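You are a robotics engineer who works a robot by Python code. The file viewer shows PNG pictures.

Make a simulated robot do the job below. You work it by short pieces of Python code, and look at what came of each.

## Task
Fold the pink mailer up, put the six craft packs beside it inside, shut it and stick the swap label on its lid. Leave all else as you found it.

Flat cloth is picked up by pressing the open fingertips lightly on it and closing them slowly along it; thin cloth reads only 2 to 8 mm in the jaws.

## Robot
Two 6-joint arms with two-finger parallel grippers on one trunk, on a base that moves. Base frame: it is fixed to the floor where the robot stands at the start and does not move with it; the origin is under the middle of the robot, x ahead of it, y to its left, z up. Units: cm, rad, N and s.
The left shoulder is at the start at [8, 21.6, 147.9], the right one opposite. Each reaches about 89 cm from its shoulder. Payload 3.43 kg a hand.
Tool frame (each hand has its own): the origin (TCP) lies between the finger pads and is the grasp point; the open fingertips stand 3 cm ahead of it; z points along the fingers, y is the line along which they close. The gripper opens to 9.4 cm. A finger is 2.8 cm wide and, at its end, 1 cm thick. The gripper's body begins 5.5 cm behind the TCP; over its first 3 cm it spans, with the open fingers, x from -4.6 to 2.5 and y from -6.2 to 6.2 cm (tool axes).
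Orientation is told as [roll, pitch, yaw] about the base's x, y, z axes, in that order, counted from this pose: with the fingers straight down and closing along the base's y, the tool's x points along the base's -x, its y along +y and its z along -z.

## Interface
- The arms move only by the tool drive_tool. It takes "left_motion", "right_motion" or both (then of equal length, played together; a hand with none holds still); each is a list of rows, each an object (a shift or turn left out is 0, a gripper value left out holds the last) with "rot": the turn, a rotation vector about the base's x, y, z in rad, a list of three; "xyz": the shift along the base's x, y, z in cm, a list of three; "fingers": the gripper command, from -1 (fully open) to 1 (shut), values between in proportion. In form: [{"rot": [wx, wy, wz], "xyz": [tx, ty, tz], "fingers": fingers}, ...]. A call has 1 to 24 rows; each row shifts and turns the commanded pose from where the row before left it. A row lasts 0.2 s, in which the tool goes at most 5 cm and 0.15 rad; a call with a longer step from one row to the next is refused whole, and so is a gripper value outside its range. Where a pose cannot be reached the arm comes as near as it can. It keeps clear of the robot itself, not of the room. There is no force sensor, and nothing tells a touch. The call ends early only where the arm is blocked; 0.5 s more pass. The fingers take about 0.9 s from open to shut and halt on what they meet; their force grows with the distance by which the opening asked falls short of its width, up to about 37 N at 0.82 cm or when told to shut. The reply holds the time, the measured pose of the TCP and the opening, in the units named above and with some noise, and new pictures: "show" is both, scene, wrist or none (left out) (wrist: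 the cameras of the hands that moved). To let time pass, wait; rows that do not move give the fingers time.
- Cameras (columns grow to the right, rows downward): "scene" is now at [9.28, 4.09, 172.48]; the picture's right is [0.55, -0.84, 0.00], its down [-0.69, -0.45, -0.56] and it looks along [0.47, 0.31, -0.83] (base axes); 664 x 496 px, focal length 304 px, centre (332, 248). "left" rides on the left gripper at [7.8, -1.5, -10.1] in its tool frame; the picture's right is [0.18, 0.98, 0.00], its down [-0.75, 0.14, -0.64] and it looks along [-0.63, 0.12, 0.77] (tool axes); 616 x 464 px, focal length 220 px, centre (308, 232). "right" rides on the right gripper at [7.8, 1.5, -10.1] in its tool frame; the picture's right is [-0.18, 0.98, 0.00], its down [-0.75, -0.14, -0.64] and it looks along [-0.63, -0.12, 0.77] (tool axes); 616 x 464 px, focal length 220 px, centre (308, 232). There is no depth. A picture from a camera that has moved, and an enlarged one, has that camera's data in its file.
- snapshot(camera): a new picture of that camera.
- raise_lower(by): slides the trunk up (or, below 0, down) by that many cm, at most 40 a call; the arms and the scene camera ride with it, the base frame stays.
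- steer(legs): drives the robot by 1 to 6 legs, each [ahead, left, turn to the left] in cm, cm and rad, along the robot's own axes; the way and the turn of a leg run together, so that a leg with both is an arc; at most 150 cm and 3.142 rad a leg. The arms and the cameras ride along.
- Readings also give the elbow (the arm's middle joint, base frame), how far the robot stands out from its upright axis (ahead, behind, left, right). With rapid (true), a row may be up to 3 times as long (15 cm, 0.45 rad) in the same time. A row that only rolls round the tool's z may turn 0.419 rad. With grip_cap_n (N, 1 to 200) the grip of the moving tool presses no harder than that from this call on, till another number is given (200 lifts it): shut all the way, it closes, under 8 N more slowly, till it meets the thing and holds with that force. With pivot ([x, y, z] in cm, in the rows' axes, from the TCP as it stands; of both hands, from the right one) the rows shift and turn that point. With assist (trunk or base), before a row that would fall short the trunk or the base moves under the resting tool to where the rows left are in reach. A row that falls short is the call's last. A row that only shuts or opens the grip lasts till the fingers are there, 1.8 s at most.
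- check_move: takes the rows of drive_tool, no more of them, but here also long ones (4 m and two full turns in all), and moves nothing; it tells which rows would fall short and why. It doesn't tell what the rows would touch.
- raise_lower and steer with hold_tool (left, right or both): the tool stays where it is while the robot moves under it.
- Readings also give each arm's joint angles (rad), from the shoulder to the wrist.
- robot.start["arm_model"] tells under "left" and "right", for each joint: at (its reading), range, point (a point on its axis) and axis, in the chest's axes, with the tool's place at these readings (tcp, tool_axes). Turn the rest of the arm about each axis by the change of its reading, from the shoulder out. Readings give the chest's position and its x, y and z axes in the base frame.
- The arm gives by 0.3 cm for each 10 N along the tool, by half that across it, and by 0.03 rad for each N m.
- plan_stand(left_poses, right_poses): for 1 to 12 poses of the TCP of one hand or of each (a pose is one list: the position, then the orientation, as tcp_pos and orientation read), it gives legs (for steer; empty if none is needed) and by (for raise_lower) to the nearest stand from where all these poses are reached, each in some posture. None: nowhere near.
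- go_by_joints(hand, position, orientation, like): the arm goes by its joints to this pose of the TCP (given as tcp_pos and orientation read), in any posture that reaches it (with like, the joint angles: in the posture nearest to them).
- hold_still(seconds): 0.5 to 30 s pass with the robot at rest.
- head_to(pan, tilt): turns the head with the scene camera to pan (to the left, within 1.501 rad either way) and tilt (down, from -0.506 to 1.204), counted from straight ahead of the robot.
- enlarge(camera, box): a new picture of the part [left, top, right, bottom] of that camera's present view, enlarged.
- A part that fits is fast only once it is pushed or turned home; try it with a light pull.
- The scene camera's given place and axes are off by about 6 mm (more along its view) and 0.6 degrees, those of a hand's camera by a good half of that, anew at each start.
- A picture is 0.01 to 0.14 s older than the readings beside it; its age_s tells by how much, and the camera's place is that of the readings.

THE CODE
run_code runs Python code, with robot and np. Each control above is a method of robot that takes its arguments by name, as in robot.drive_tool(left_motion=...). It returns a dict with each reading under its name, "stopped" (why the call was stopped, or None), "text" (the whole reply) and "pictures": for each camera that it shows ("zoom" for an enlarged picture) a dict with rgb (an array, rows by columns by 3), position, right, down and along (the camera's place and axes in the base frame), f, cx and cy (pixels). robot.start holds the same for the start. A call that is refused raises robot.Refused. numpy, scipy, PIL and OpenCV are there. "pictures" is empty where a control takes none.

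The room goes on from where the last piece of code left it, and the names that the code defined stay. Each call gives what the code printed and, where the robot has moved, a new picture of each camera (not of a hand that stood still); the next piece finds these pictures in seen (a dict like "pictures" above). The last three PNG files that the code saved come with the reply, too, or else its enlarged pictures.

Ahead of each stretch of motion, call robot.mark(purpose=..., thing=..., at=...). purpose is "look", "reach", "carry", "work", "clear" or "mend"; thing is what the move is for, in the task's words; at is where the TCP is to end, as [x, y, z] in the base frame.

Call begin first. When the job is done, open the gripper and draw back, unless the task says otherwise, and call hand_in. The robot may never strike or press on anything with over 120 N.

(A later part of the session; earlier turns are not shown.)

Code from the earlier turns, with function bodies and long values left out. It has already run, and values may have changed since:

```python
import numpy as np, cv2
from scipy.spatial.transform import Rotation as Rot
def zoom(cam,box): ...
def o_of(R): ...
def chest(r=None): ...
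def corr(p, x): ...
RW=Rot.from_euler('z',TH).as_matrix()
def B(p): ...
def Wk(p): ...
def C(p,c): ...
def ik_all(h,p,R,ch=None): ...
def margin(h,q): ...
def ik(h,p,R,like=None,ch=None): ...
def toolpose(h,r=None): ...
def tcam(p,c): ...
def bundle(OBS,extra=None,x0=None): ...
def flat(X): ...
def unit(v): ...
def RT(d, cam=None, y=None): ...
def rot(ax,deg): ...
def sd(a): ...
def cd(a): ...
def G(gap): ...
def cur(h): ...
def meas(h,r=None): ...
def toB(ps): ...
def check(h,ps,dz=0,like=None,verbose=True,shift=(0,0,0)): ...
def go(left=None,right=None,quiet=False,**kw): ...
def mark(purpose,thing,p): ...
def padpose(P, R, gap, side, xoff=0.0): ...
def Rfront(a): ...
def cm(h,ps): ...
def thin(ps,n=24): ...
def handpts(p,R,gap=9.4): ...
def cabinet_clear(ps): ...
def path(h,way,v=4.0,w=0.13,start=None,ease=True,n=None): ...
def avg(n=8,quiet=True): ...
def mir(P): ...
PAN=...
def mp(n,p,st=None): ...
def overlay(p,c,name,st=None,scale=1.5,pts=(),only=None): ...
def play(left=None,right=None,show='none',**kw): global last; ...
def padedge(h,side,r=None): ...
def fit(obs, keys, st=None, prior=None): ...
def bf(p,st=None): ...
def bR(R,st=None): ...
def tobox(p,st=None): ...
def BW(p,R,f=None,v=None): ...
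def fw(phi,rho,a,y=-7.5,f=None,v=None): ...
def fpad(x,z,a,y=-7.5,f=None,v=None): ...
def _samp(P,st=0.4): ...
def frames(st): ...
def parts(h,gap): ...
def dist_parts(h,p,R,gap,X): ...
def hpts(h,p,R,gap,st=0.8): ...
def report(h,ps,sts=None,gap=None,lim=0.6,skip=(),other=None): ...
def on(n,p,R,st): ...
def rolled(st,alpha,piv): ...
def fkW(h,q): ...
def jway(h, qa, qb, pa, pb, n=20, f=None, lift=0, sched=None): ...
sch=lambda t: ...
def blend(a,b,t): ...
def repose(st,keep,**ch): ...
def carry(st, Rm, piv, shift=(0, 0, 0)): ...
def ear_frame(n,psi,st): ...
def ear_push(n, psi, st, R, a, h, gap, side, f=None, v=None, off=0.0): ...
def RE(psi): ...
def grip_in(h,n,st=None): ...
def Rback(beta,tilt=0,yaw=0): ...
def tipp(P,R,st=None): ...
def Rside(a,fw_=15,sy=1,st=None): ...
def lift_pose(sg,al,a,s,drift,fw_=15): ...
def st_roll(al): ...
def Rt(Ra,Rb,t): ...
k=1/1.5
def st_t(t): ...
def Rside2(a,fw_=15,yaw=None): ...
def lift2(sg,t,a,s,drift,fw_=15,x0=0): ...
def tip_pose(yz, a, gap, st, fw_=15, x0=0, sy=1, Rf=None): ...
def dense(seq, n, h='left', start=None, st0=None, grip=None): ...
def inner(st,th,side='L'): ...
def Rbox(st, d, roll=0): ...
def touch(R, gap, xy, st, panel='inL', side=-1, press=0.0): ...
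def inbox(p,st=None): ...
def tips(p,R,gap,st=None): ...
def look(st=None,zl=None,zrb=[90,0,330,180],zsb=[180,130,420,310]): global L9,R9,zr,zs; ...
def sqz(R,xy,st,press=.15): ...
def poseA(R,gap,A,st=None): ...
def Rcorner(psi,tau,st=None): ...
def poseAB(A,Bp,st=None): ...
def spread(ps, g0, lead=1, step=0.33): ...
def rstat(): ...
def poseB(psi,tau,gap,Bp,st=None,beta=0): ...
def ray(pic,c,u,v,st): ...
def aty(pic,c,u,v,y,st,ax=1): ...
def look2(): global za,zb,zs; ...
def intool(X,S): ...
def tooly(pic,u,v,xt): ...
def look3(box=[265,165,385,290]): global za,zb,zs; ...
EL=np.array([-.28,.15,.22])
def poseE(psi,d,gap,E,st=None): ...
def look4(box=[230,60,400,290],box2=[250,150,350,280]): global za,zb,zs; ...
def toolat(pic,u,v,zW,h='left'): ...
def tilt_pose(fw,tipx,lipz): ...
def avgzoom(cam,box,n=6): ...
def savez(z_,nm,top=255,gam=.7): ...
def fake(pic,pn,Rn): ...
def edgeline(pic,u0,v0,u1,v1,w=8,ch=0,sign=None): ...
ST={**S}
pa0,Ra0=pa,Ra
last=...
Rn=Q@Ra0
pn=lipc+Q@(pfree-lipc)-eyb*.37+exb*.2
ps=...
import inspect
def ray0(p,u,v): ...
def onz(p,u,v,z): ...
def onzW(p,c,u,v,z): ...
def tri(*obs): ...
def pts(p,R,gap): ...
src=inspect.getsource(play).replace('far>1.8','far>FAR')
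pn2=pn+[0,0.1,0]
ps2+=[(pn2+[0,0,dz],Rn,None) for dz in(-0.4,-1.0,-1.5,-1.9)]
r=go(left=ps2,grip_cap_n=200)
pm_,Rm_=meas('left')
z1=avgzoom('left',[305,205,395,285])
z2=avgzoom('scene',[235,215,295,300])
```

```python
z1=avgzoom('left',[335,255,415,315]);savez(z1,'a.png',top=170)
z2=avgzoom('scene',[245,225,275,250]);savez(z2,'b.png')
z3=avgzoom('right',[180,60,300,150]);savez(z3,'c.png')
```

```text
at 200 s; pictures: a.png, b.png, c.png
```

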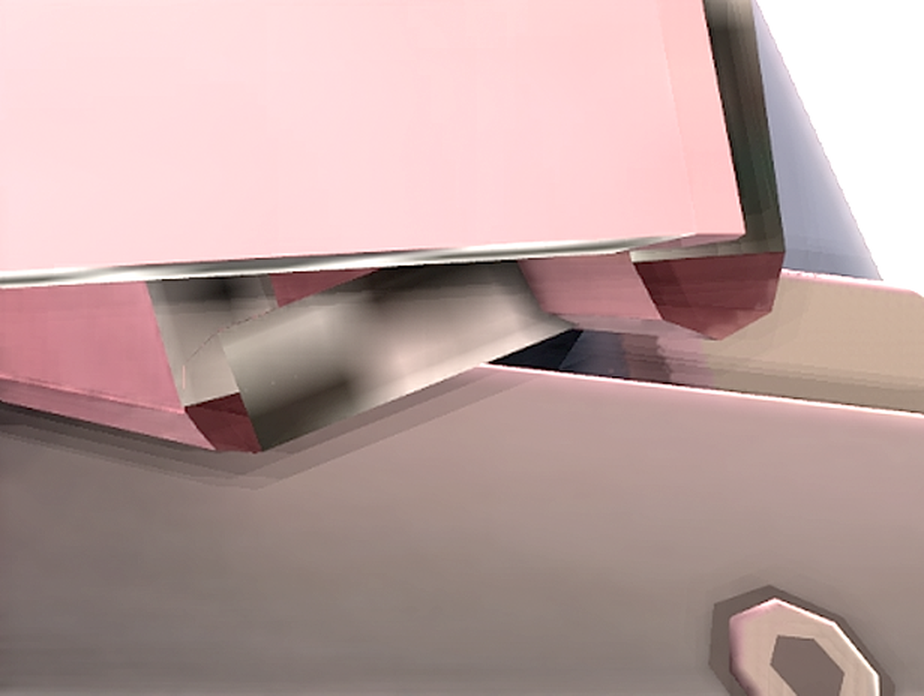

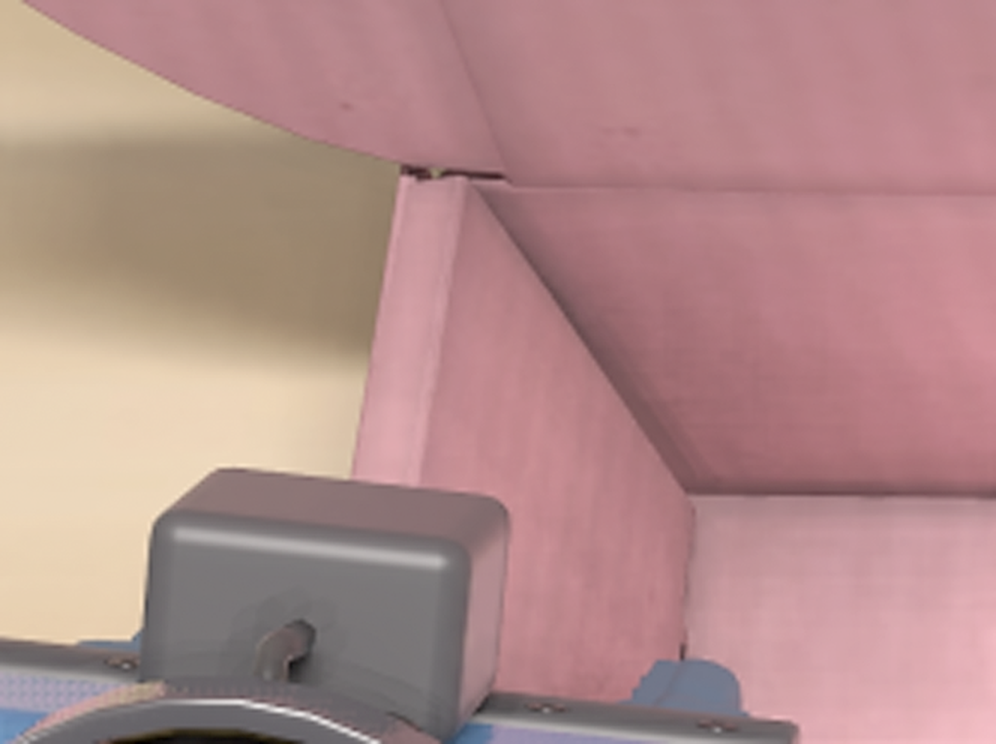

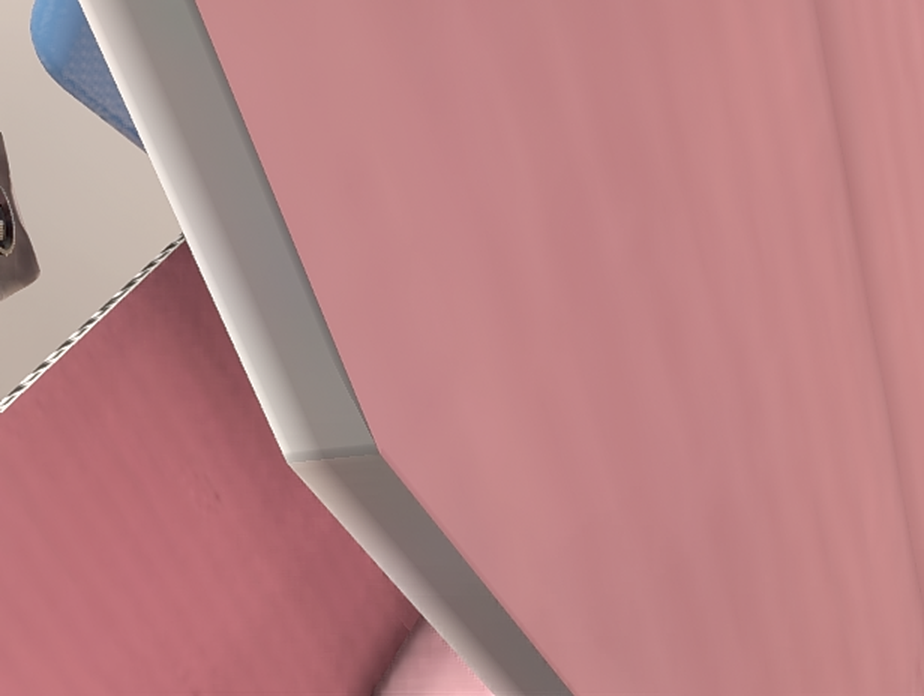

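```python
p0,R0_=cur('left')
rows=[(p0+[0,0,-0.15],R0_,1.0),(p0+[0,0,-0.3],R0_,None)]+[(p0+[0,0,-0.3],R0_,None)]*8
mark('work','pink mailer: left inner wall',pn2)
r=go(left=rows,grip_cap_n=20);rstat()
print(r['text'][600:])
pm_,Rm_=meas('left');[print(' ',a,b) for a,b in pts(pm_,Rm_,last['left_finger_gap']).items()]
z1=avgzoom('left',[335,255,415,315]);savez(z1,'a.png',top=170)
z2=avgzoom('scene',[235,215,295,300]);savez(z2,'b.png')
```

```text
left at [-4.52  9.42  4.13] err [-0.29 -0.56  1.82] rot err [-0.033, 0.037, -0.027] gap 2.68
right err [0.11 0.01 0.06] [-0.004, 0.011, -0.008] 0.66
, 33.9]
chest position: [6.67, 51.8, 134.92]
chest axes: [[0.9897, 0.1433, 0.0022], [-0.1433, 0.9897, 0.0016], [-0.002, -0.0019, 1.0]]
head pan, tilt: [0.0, 1.052]
  A tip -x [2.99 9.33 2.51]
  A tip +x [0.76 9.62 0.84]
  A rail [0.31 9.48 3.76]
  A root [-2.35  9.1   7.25]
  B tip [ 1.96 12.13  2.03]
  B rail [ 0.38 11.68  4.05]
  B root-x [ 0.04 11.33  6.79]
  B root+x [-3.88 11.37  7.34]
  palm [-5.22 10.3   7.27]
  palm- [-5.25  9.31  7.14]
at 202 s; pictures: scene, left, a.png, b.png
```

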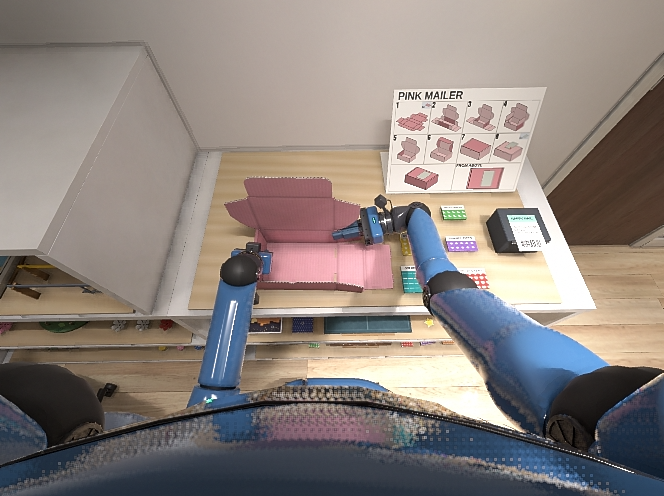

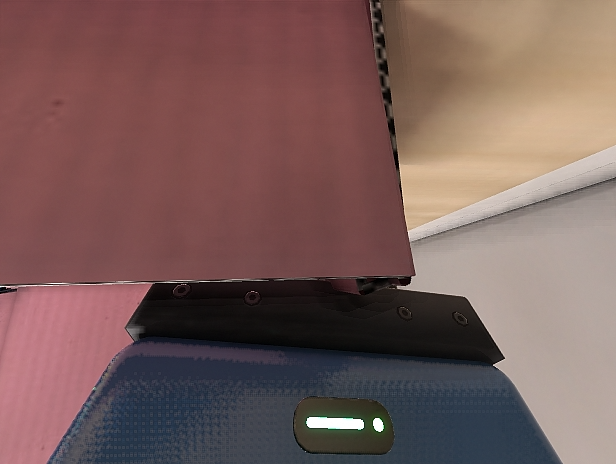

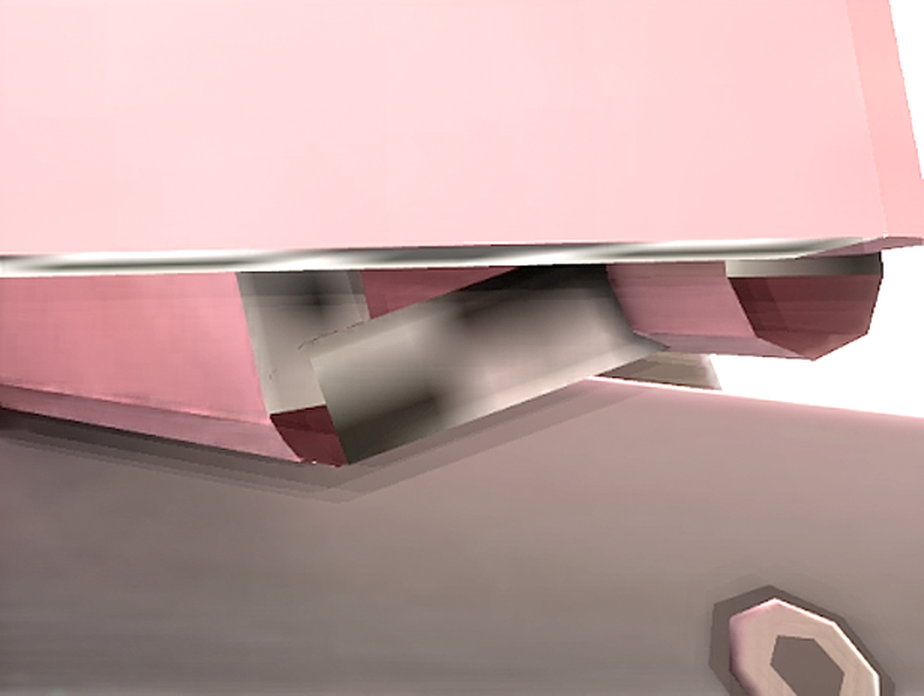

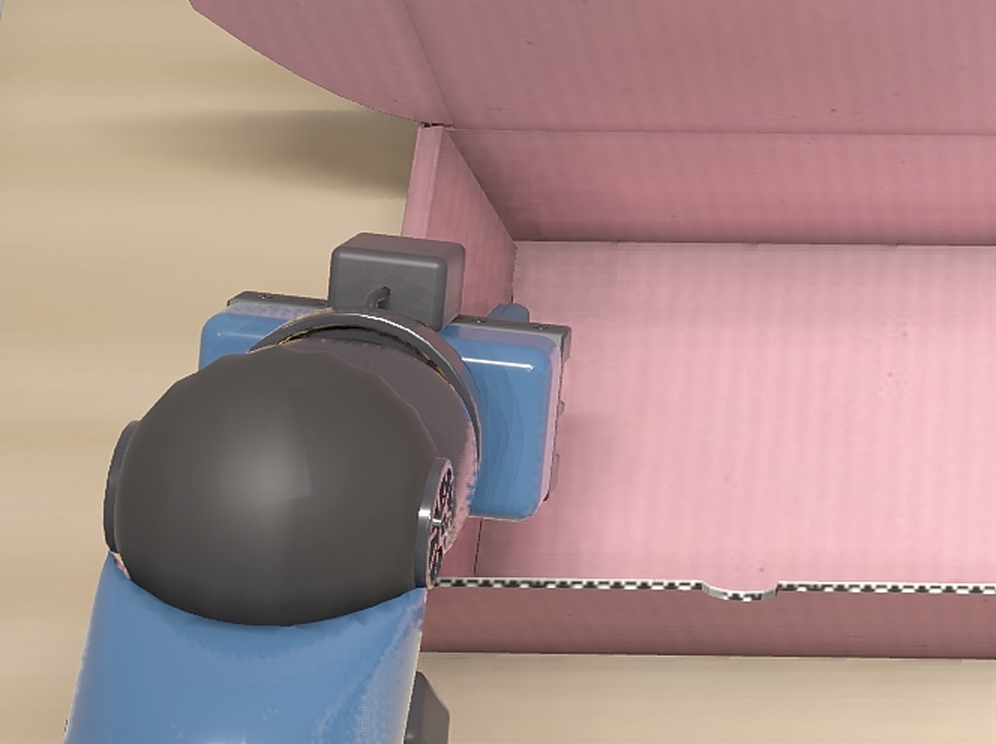

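```python
print(k)
zD=z1
def sect(pic,P,x=-7.17,st=None):
    st=st or ST
    return np.array([aty(pic,'l',u,v,x,st,0)[1:] for u,v in P])
def ang(S): d=S[1]-S[0];return round(float(np.degrees(np.arctan2(d[1],d[0]))),1)
def relpic(pic,p,R):
    p0,R0m=meas('left');M=RW@R@R0m.T@RW.T;q=dict(pic)
    q['position']=B(p)+M@(np.array(pic['position'])-B(p0))
    for a in('right','down','along'): q[a]=M@np.array(pic[a])
    return q
RC=Rot.from_rotvec([-0.003,0.023,-0.006]).as_matrix()@Rn;pC=np.array([-4.37,9.88,4.47])
zC=relpic(zD,pC,RC)
zB=zoom('left',[315,228,395,292]);RB_=Rot.from_rotvec([0,0.025,0]).as_matrix()@Ra0
zB=relpic(zB,np.array([-5.28,9.72,3.61]),RB_)
for nm,pic,und,top,inn,fr in(('B',zB,[(275,455),(525,385)],[(300,545),(570,480)],[(236,240),(236,490)],[(0,205),(605,278)]),('C',zC,[(218,338),(375,270)],[(260,450),(575,322)],[(150,283),(187,408)],[(0,288),(630,250)]),('D',zD,[(312,358),(520,268)],[(345,462),(668,348)],[(240,272),(272,412)],[(0,278),(725,260)])):
    a,b,c=sect(pic,und),sect(pic,top),sect(pic,inn);d=sect(pic,fr,-7.94)
    print(nm,'under',a.round(2).tolist(),ang(a),'top',b.round(2).tolist(),ang(b),'inner',c.round(2).tolist(),ang(c),'front',d.round(2).tolist(),ang(d))
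z2=avgzoom('scene',[250,235,280,260]);savez(z2,'b.png')
z3=avgzoom('scene',[245,268,275,293]);savez(z3,'c.png')
z4=avgzoom('left',[340,0,440,300]);savez(z4,'a.png',top=200)
```

```text
0.6666666666666666
B under [[10.62, 7.67], [11.17, 7.46]] -21.3 top [[10.68, 7.85], [11.26, 7.65]] -18.8 inner [[10.52, 7.22], [10.54, 7.76]] 88.1 front [[9.88, 7.46], [11.01, 7.46]] -0.3
C under [[10.67, 7.7], [10.98, 7.6]] -18.7 top [[10.73, 7.9], [11.36, 7.71]] -16.9 inner [[10.55, 7.6], [10.6, 7.82]] 77.6 front [[10.07, 7.58], [11.07, 7.58]] -0.4
D under [[10.66, 7.5], [11.08, 7.35]] -20.3 top [[10.71, 7.69], [11.36, 7.5]] -16.2 inner [[10.53, 7.34], [10.58, 7.6]] 80.4 front [[9.89, 7.35], [11.07, 7.35]] -0.2
at 202 s; pictures: b.png, c.png, a.png
```

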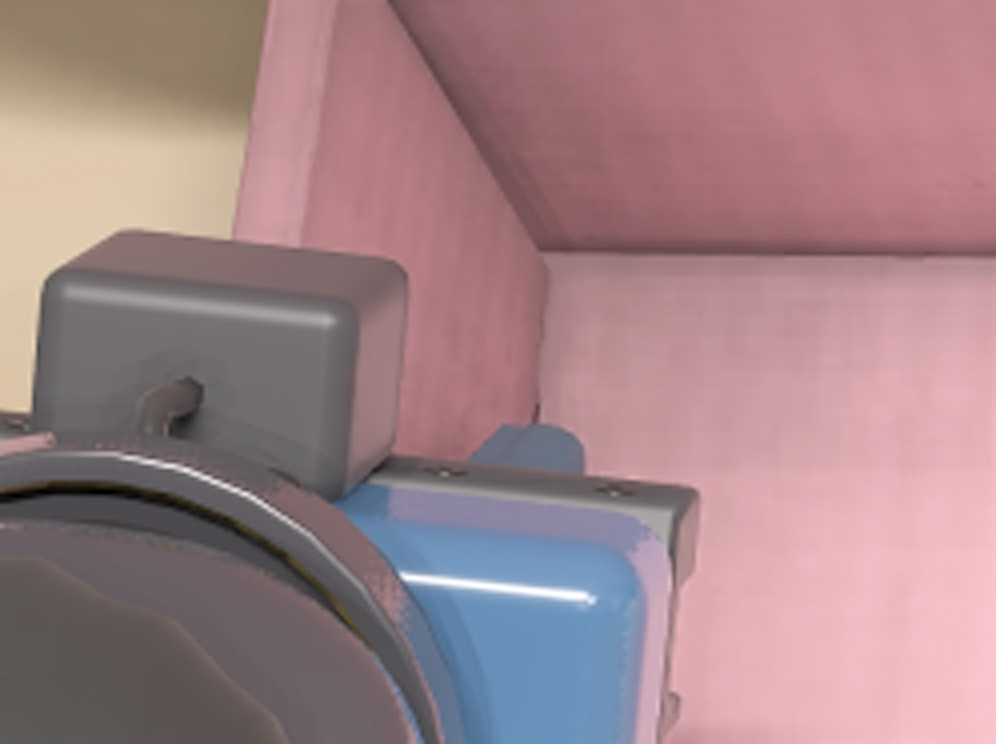

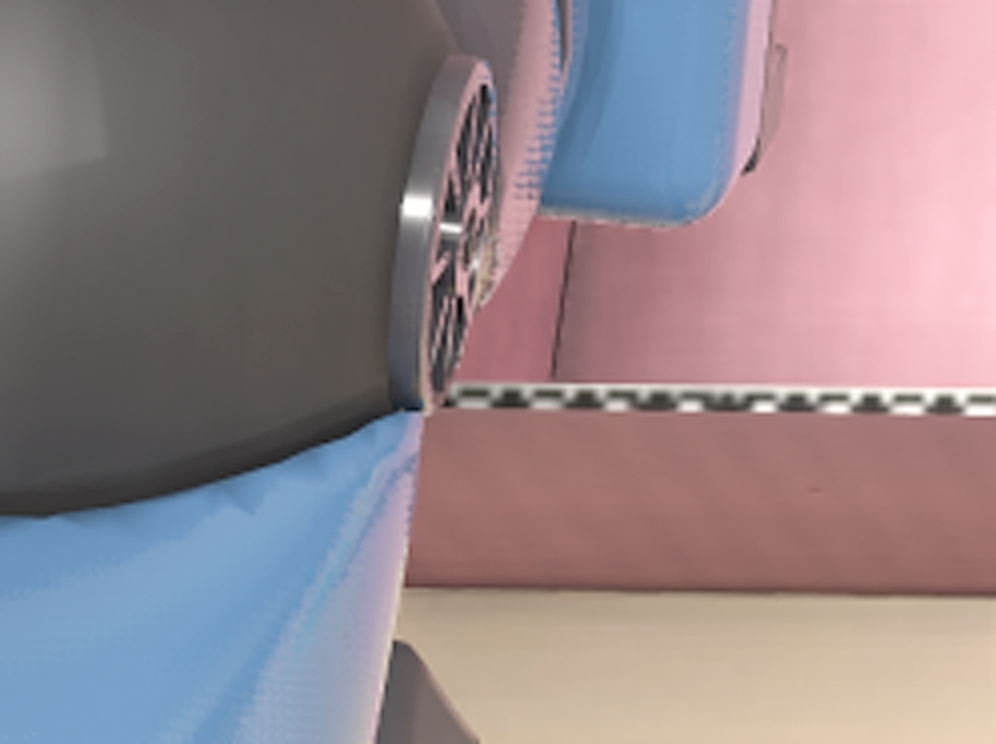

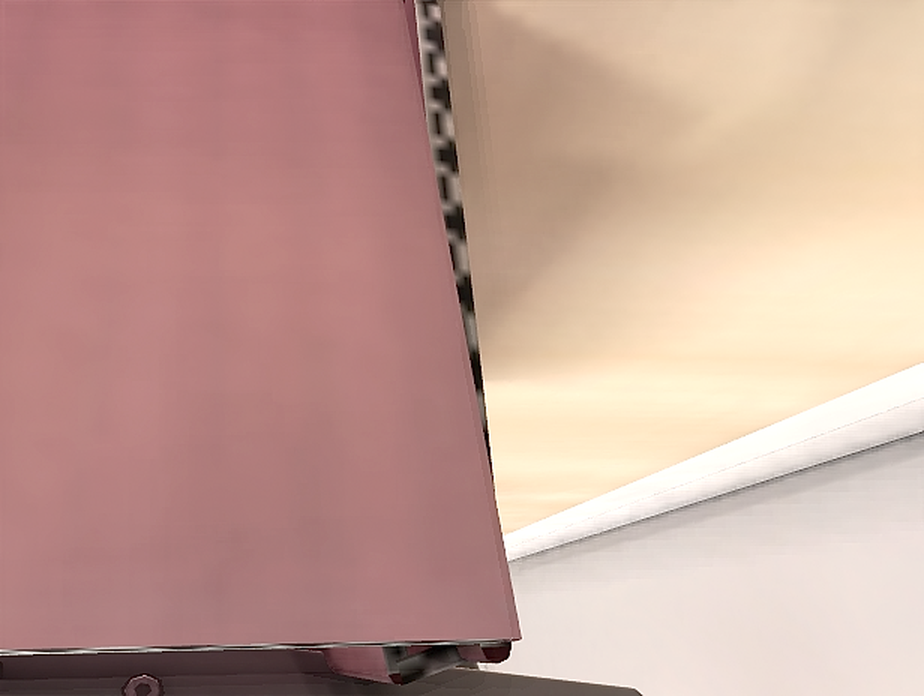

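```python
p0,R0_=cur('left')
rows=[(p0+[0,0,0.7],R0_,None),(p0+[0,0,1.35],R0_,None)]+[(p0+[0,0,1.35],R0_,None)]*3
mark('work','pink mailer: left inner wall',pn2)
r=go(left=rows,grip_cap_n=20);rstat()
pm_,Rm_=meas('left');[print(' ',a,b) for a,b in pts(pm_,Rm_,last['left_finger_gap']).items()]
z1=avgzoom('left',[335,255,415,315]);savez(z1,'a.png',top=170)
z2=avgzoom('scene',[235,215,295,300]);savez(z2,'b.png')
```

```text
left at [-4.44  9.78  4.6 ] err [-0.21 -0.2   0.94] rot err [-0.015, 0.019, 0.004] gap 1.86
right err [0.17 0.15 0.27] [-0.002, 0.012, -0.007] 0.62
  A tip -x [ 3.12 10.23  3.07]
  A tip +x [ 0.91 10.48  1.37]
  A rail [ 0.42 10.27  4.28]
  A root [-2.28  9.74  7.71]
  B tip [ 2.01 12.19  2.49]
  B rail [ 0.41 11.65  4.49]
  B root-x [ 0.05 11.24  7.21]
  B root+x [-3.88 11.15  7.69]
  palm [-5.19 10.44  7.64]
  palm- [-5.19  9.45  7.49]
at 203 s; pictures: scene, left, a.png, b.png
```

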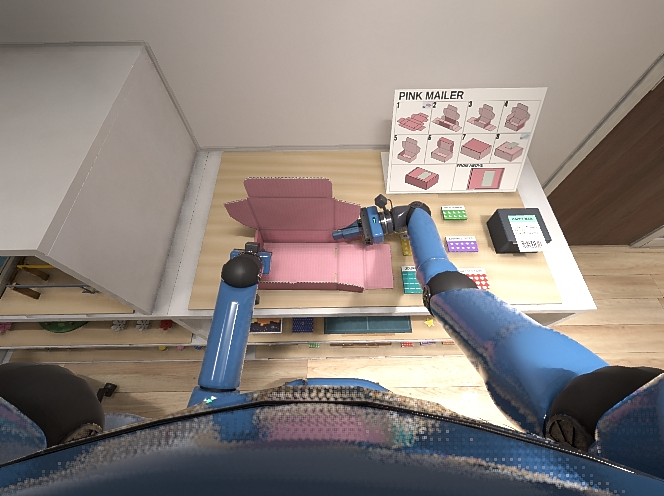

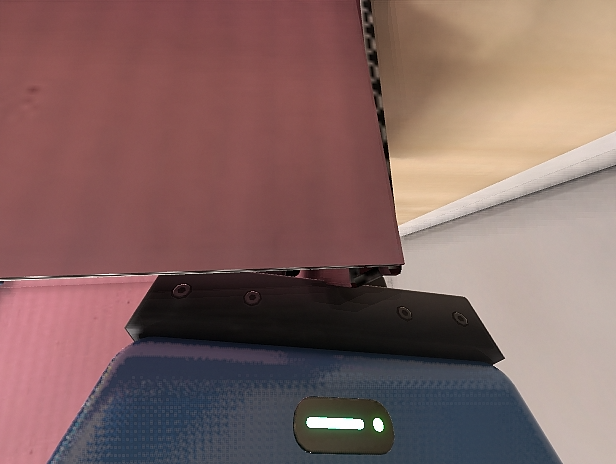

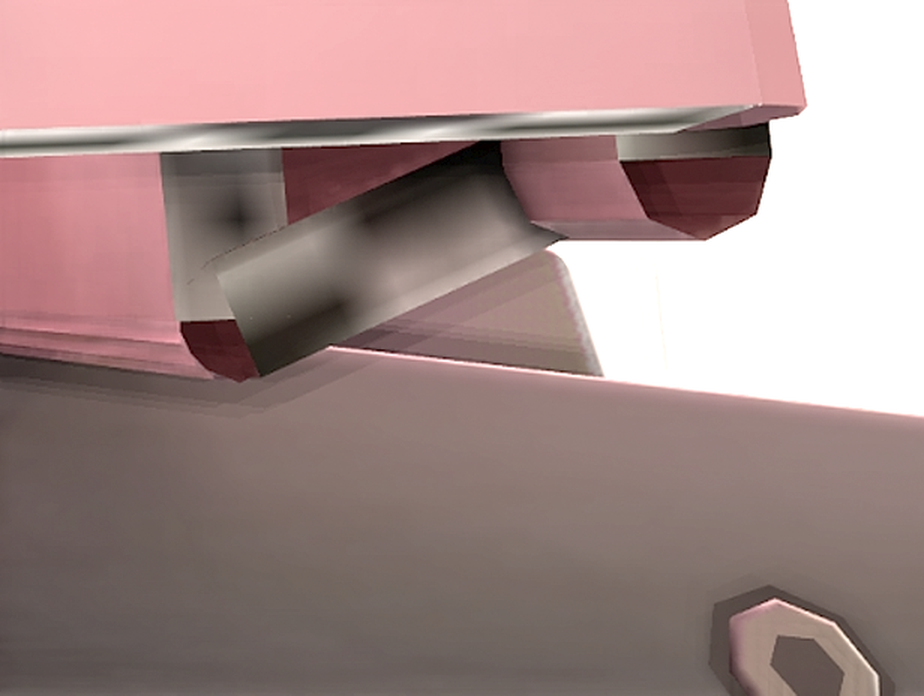

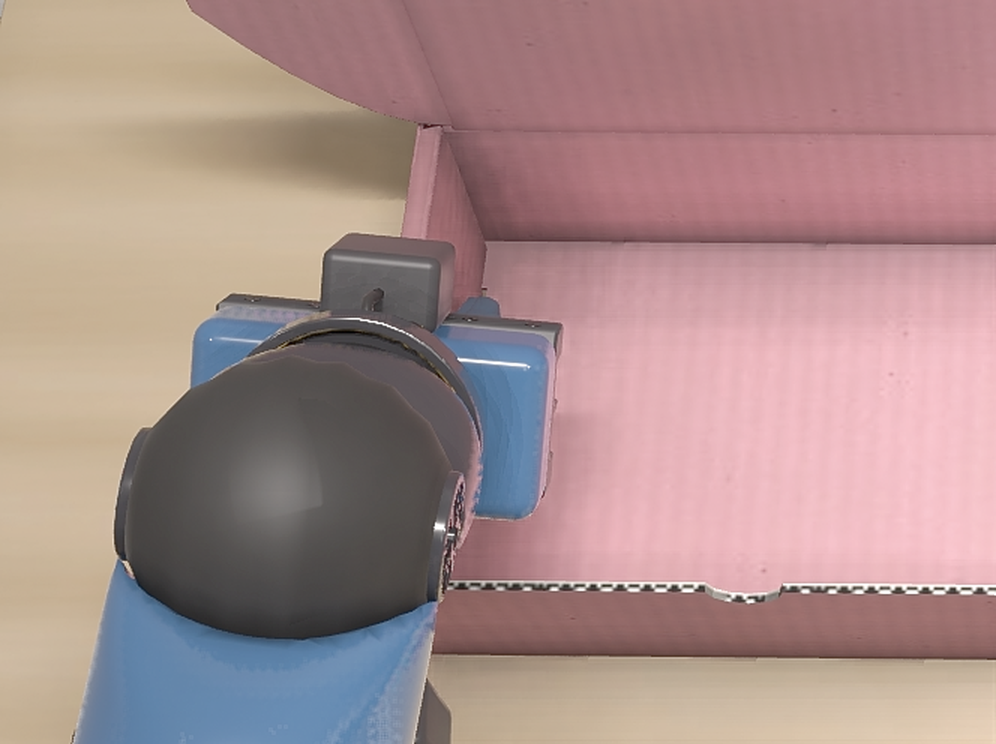

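```python
p0,R0_=cur('left')
rows=[(p0+[0,0,-0.6],R0_,None),(p0+[0,0,-1.15],R0_,None),(p0+[0,0,-1.55],R0_,None)]+[(p0+[0,0,-1.55],R0_,None)]*3
mark('work','pink mailer: left inner wall top',pn2)
r=go(left=rows,grip_cap_n=20);rstat()
print(r['text'])
pm_,Rm_=meas('left');[print(' ',a,b) for a,b in pts(pm_,Rm_,last['left_finger_gap']).items()]
z1=avgzoom('left',[335,255,415,315]);savez(z1,'a.png',top=170)
z2=avgzoom('scene',[235,215,295,300]);savez(z2,'b.png')
```

```text
left at [-4.46  9.77  4.42] err [-0.23 -0.2   2.31] rot err [-0.021, 0.012, -0.0] gap 1.84
right err [0.01 0.05 0.07] [-0.002, 0.013, -0.014] 0.63
time: 204.4
left_tcp_pos: [52.15, 79.23, 85.56]
left_orientation: [0.186, -0.667, 0.006]
left_finger_gap: 1.84
left_joint angles: [-0.105, -0.199, 0.0, 1.969, -0.183, -1.108, 0.058]
left_elbow: [8.21, 74.43, 98.38]
right_tcp_pos: [62.14, 56.71, 87.29]
right_orientation: [0.29, 1.381, -1.005]
right_finger_gap: 0.63
right_joint angles: [0.031, 0.538, 0.0, 0.667, 1.342, -1.653, 1.129]
right_elbow: [39.58, 34.24, 105.68]
left joints allow a turn about the tool's z of: [2.967, -2.793]
trunk travel left (down, up): [-68.1, 15.9]
robot x, y, heading: [7.07, 52.02, 0.141]
stands out: [63.2, 36.6, 32.6, 33.9]
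chest position: [6.49, 51.76, 134.88]
chest axes: [[0.9897, 0.1434, 0.0027], [-0.1434, 0.9897, 0.0011], [-0.0025, -0.0015, 1.0]]
head pan, tilt: [0.0, 1.052]
  A tip -x [ 3.11 10.21  2.91]
  A tip +x [ 0.91 10.46  1.19]
  A rail [ 0.4  10.27  4.11]
  A root [-2.33  9.77  7.52]
  B tip [ 2.01 12.15  2.32]
  B rail [ 0.4  11.63  4.3 ]
  B root-x [ 0.01 11.24  7.03]
  B root+x [-3.93 11.17  7.48]
  palm [-5.24 10.47  7.43]
  palm- [-5.24  9.48  7.28]
at 205 s; pictures: scene, a.png, b.png
```

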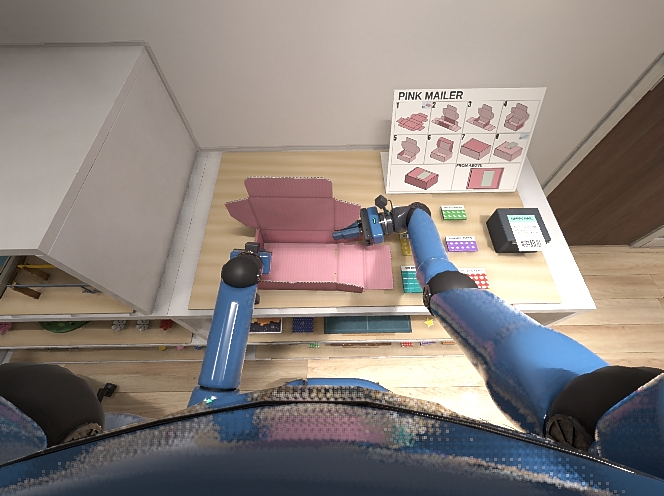

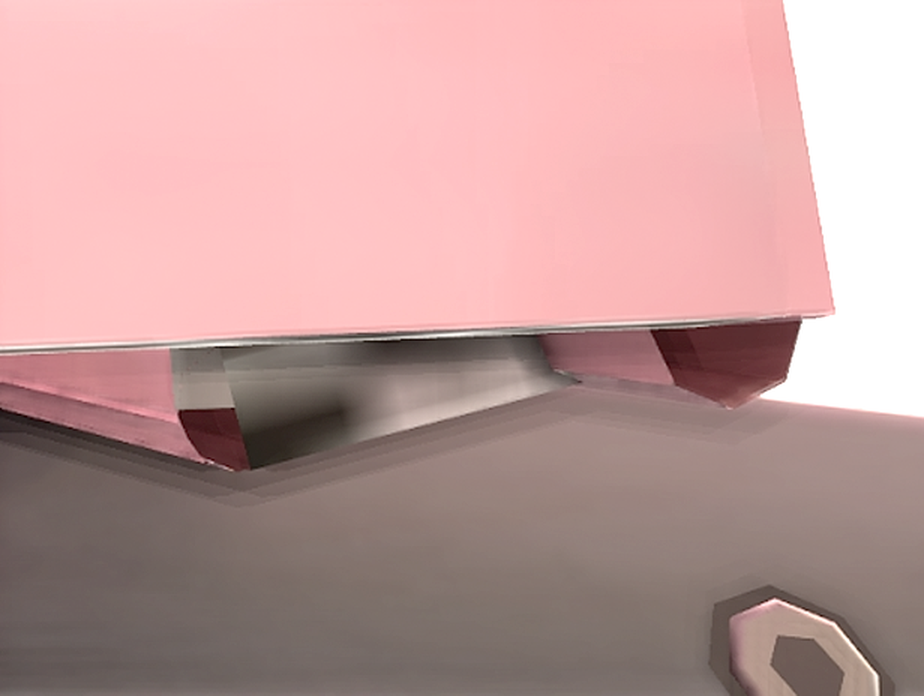

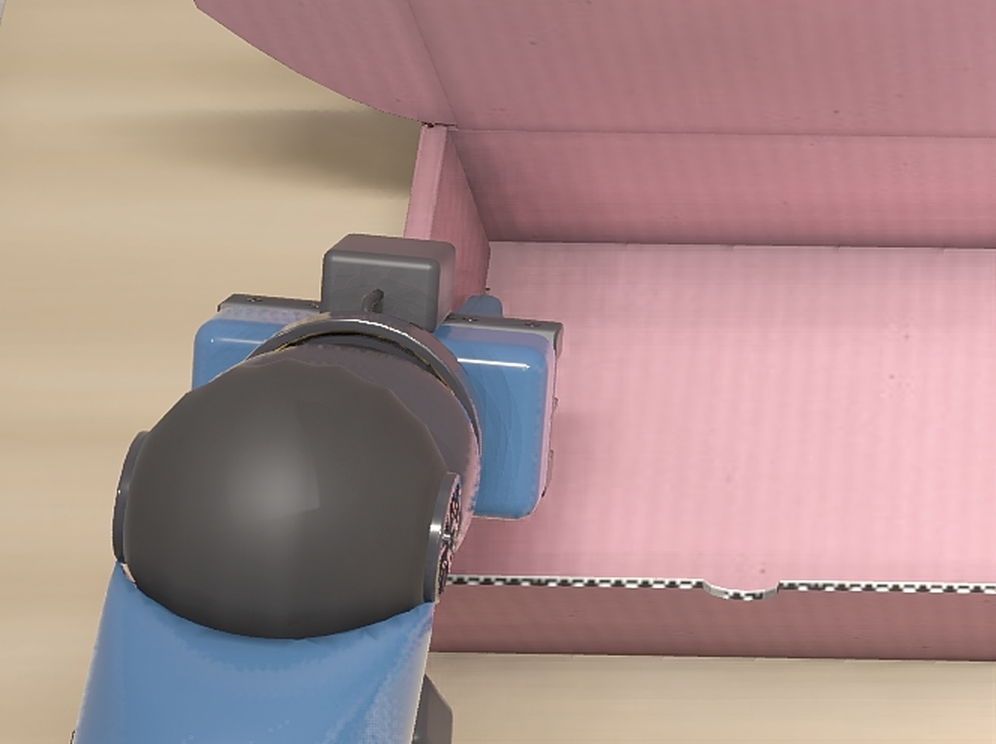

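```python
r=robot.hold_still(seconds=3);last=r
print([l for l in r['text'].split('\n') if l.split(':')[0] not in robot.start and 'allow a turn' not in l], [k_ for k_ in r if k_ not in robot.start])
pm_,Rm_=meas('left');print(pm_-cur('left')[0]);[print(' ',a,b) for a,b in pts(pm_,Rm_,last['left_finger_gap']).items()]
z1=avgzoom('left',[335,255,415,315]);savez(z1,'a.png',top=170)
z2=avgzoom('scene',[235,215,295,300]);savez(z2,'b.png')
```

```text
[] []
[-0.23 -0.2   2.27]
  A tip -x [ 3.11 10.21  2.87]
  A tip +x [ 0.91 10.45  1.16]
  A rail [ 0.4  10.27  4.07]
  A root [-2.33  9.77  7.48]
  B tip [ 2.01 12.15  2.28]
  B rail [ 0.4  11.63  4.26]
  B root-x [ 0.01 11.24  6.99]
  B root+x [-3.93 11.17  7.44]
  palm [-5.24 10.47  7.39]
  palm- [-5.24  9.48  7.25]
at 208 s; pictures: scene, a.png, b.png
```

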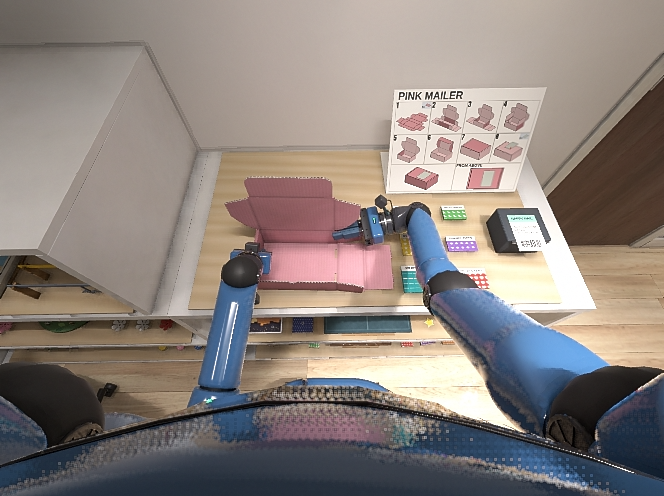

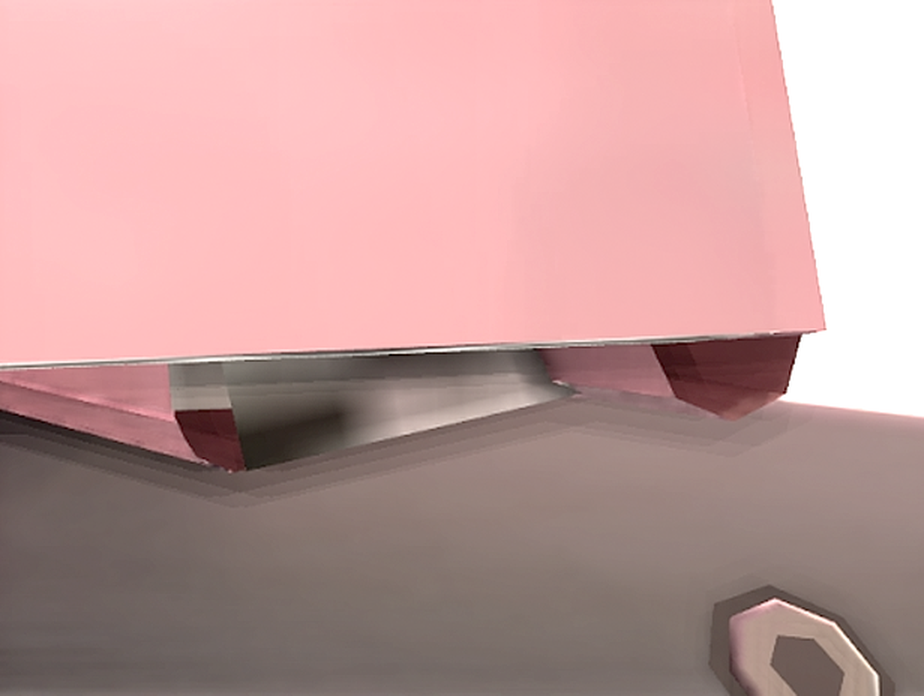

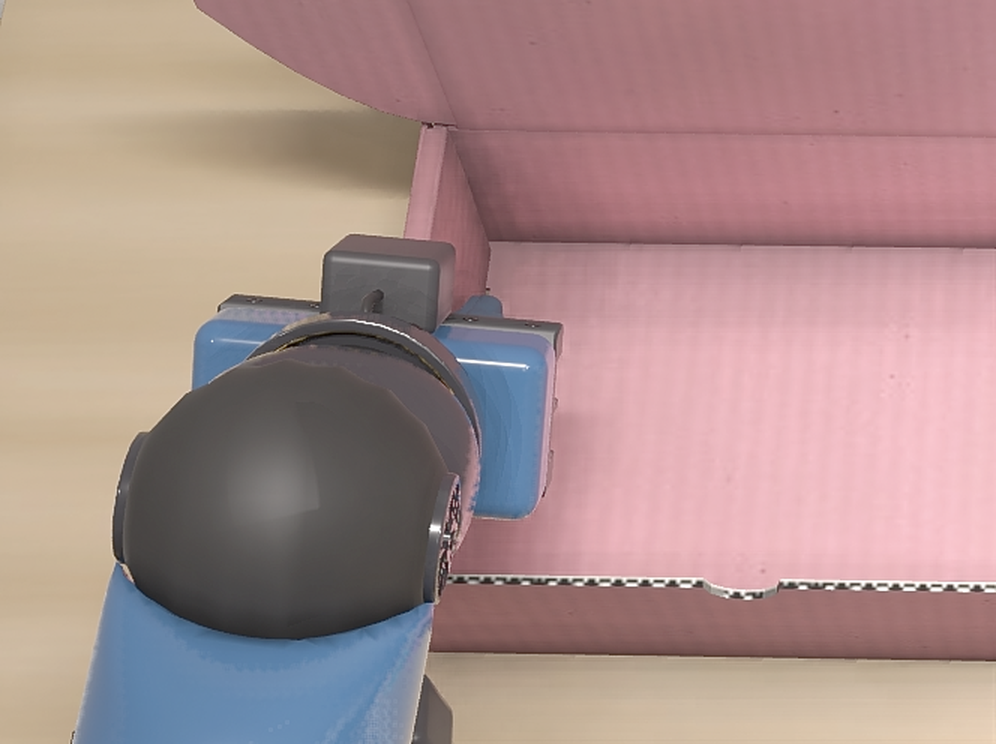

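```python
r=robot.hold_still(seconds=4);last=r
pm_,Rm_=meas('left');print(pm_-cur('left')[0])
z1=avgzoom('left',[335,255,415,315]);savez(z1,'a.png',top=170)
z2=avgzoom('scene',[250,235,280,260]);savez(z2,'b.png')
```

```text
[-0.23 -0.21  2.26]
at 212 s; pictures: scene, a.png, b.png
```

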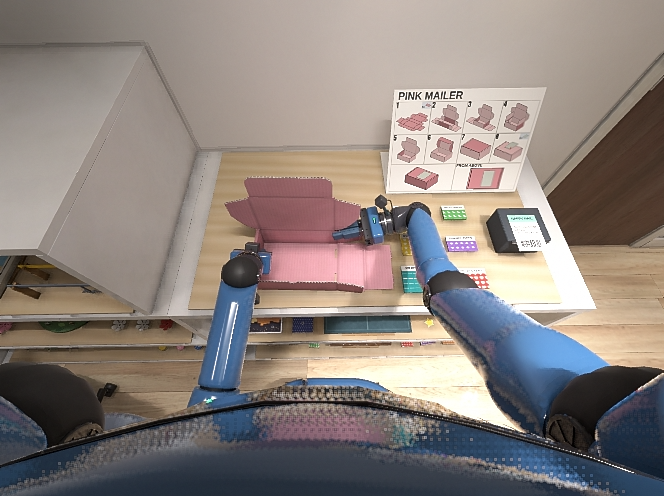

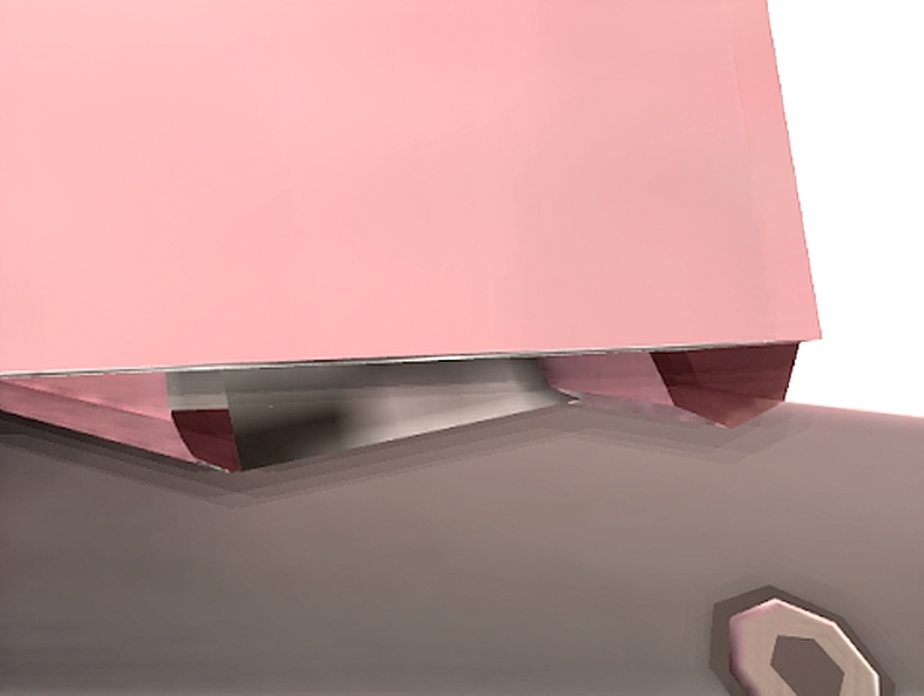

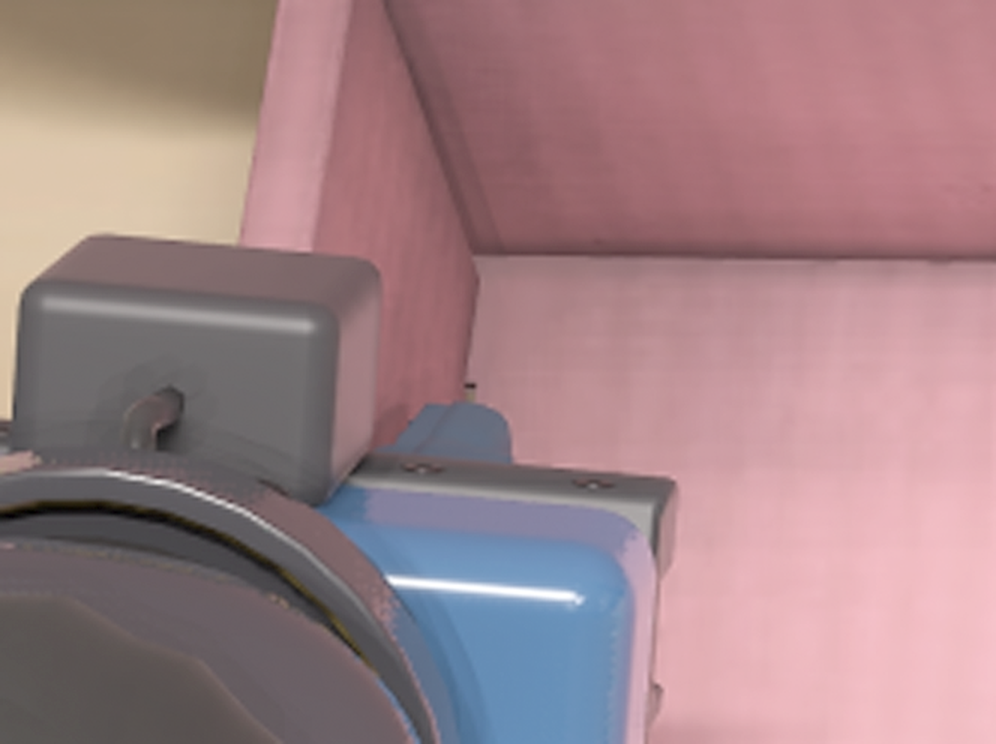

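```python
p0,R0_=cur('left')
rows=[(p0,R0_,G(3.8)),(p0,R0_,None),(p0,R0_,None),(p0+[0,0,0.8],R0_,None),(p0+[0,0,1.6],R0_,None),(p0+[0,0,2.4],R0_,None),(p0+[-0.2,0,3.1],R0_,None)]
mark('clear','pink mailer: left inner wall',rows[-1][0])
r=go(left=rows,grip_cap_n=200);rstat();FAR=1.8
pm_,Rm_=meas('left');[print(' ',a,b) for a,b in pts(pm_,Rm_,last['left_finger_gap']).items()]
z1=avgzoom('left',[325,235,405,295]);savez(z1,'a.png',top=170)
z2=avgzoom('scene',[235,215,295,300]);savez(z2,'b.png')
```

```text
left at [-4.6  10.1   5.58] err [-0.17  0.13  0.37] rot err [0.003, -0.007, 0.001] gap 3.75
right err [0.22 0.15 0.26] [0.003, -0.001, 0.004] 0.61
  A tip -x [3.   9.63 3.95]
  A tip +x [0.83 9.92 2.2 ]
  A rail [0.27 9.66 5.09]
  A root [-2.52  9.07  8.45]
  B tip [ 1.9  13.47  3.71]
  B rail [ 0.25 12.9   5.65]
  B root-x [-0.19 12.44  8.35]
  B root+x [-4.13 12.35  8.73]
  palm [-5.43 10.72  8.48]
  palm- [-5.43  9.73  8.31]
at 214 s; pictures: scene, right, left, a.png, b.png
```

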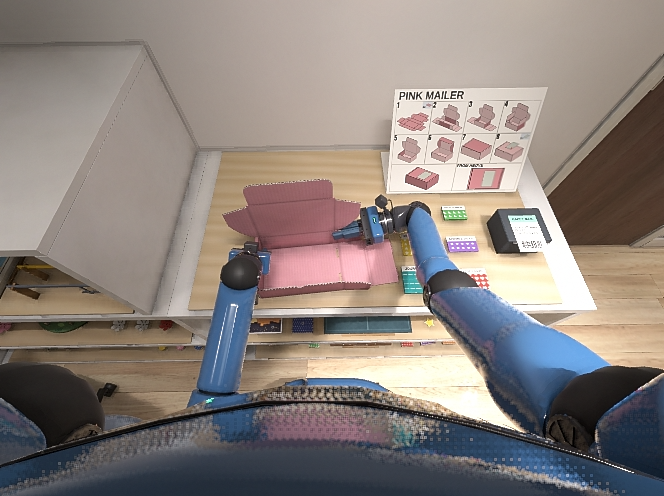

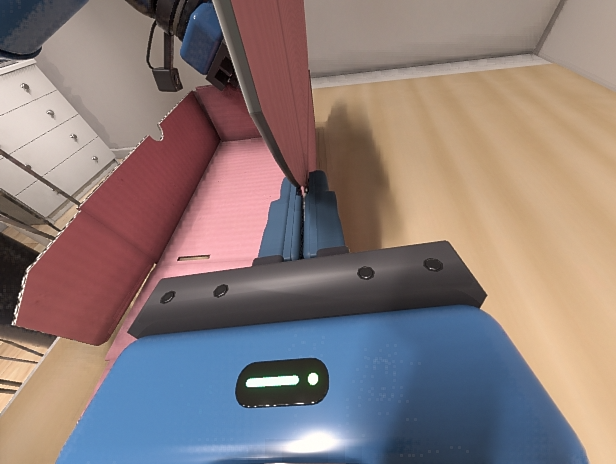

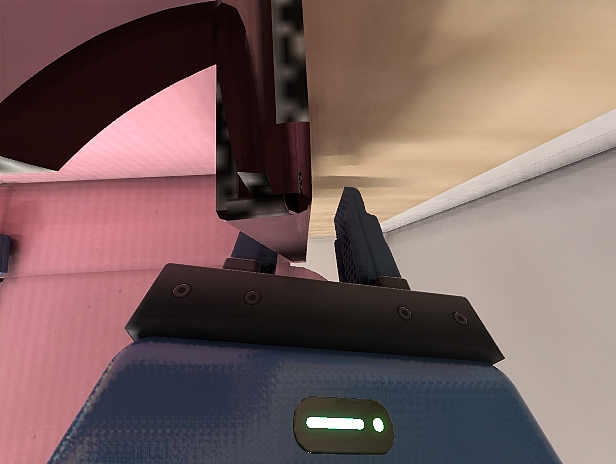

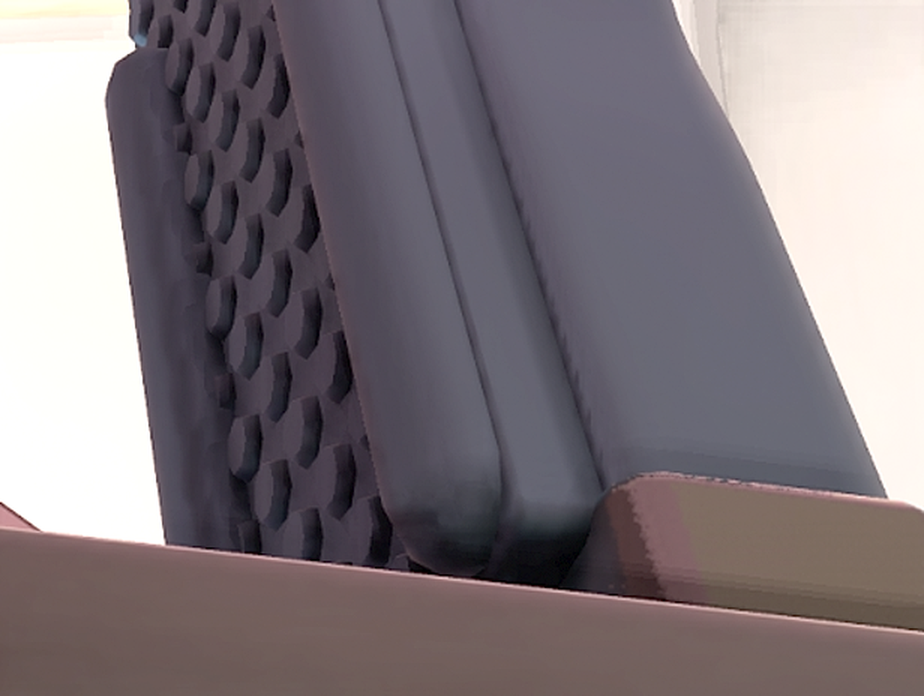

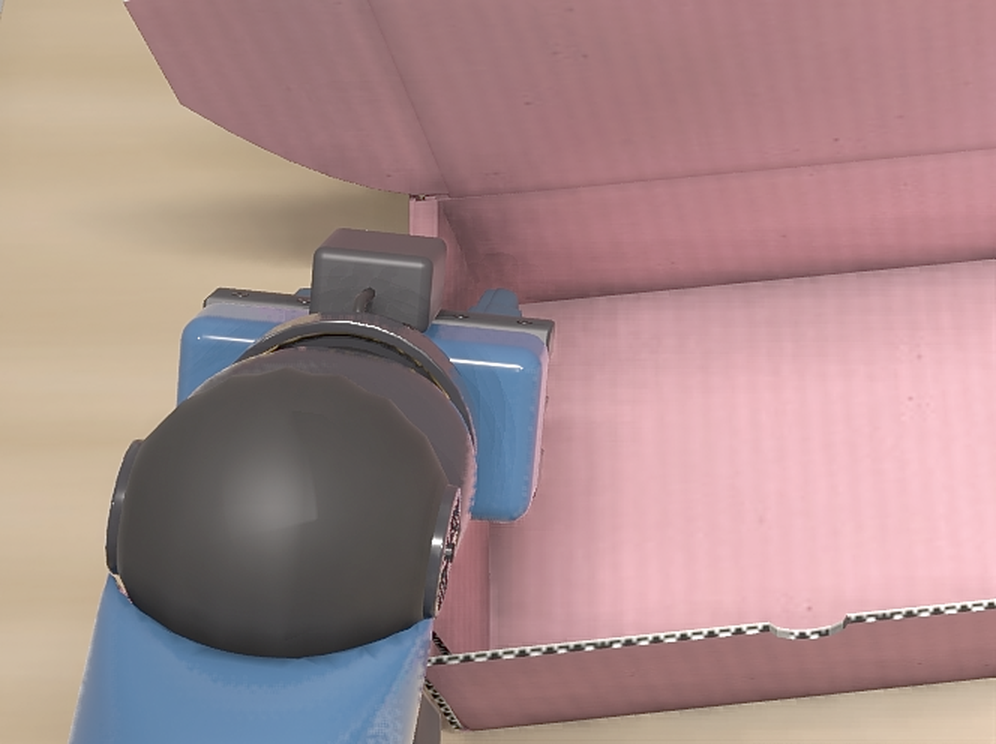

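```python
z1=avgzoom('left',[170,60,390,270]);savez(z1,'a.png',top=150)
z2=avgzoom('right',[170,60,290,160]);savez(z2,'b.png')
zs=avgzoom('scene',[200,160,420,320]);overlay(zs,'s','c.png',{**ST,'yaw':4.5,'x':-5.8,'y':-1.9,'spL':85,'inL':94,'front':86})
```

```text
at 214 s; pictures: a.png, b.png, c.png
```

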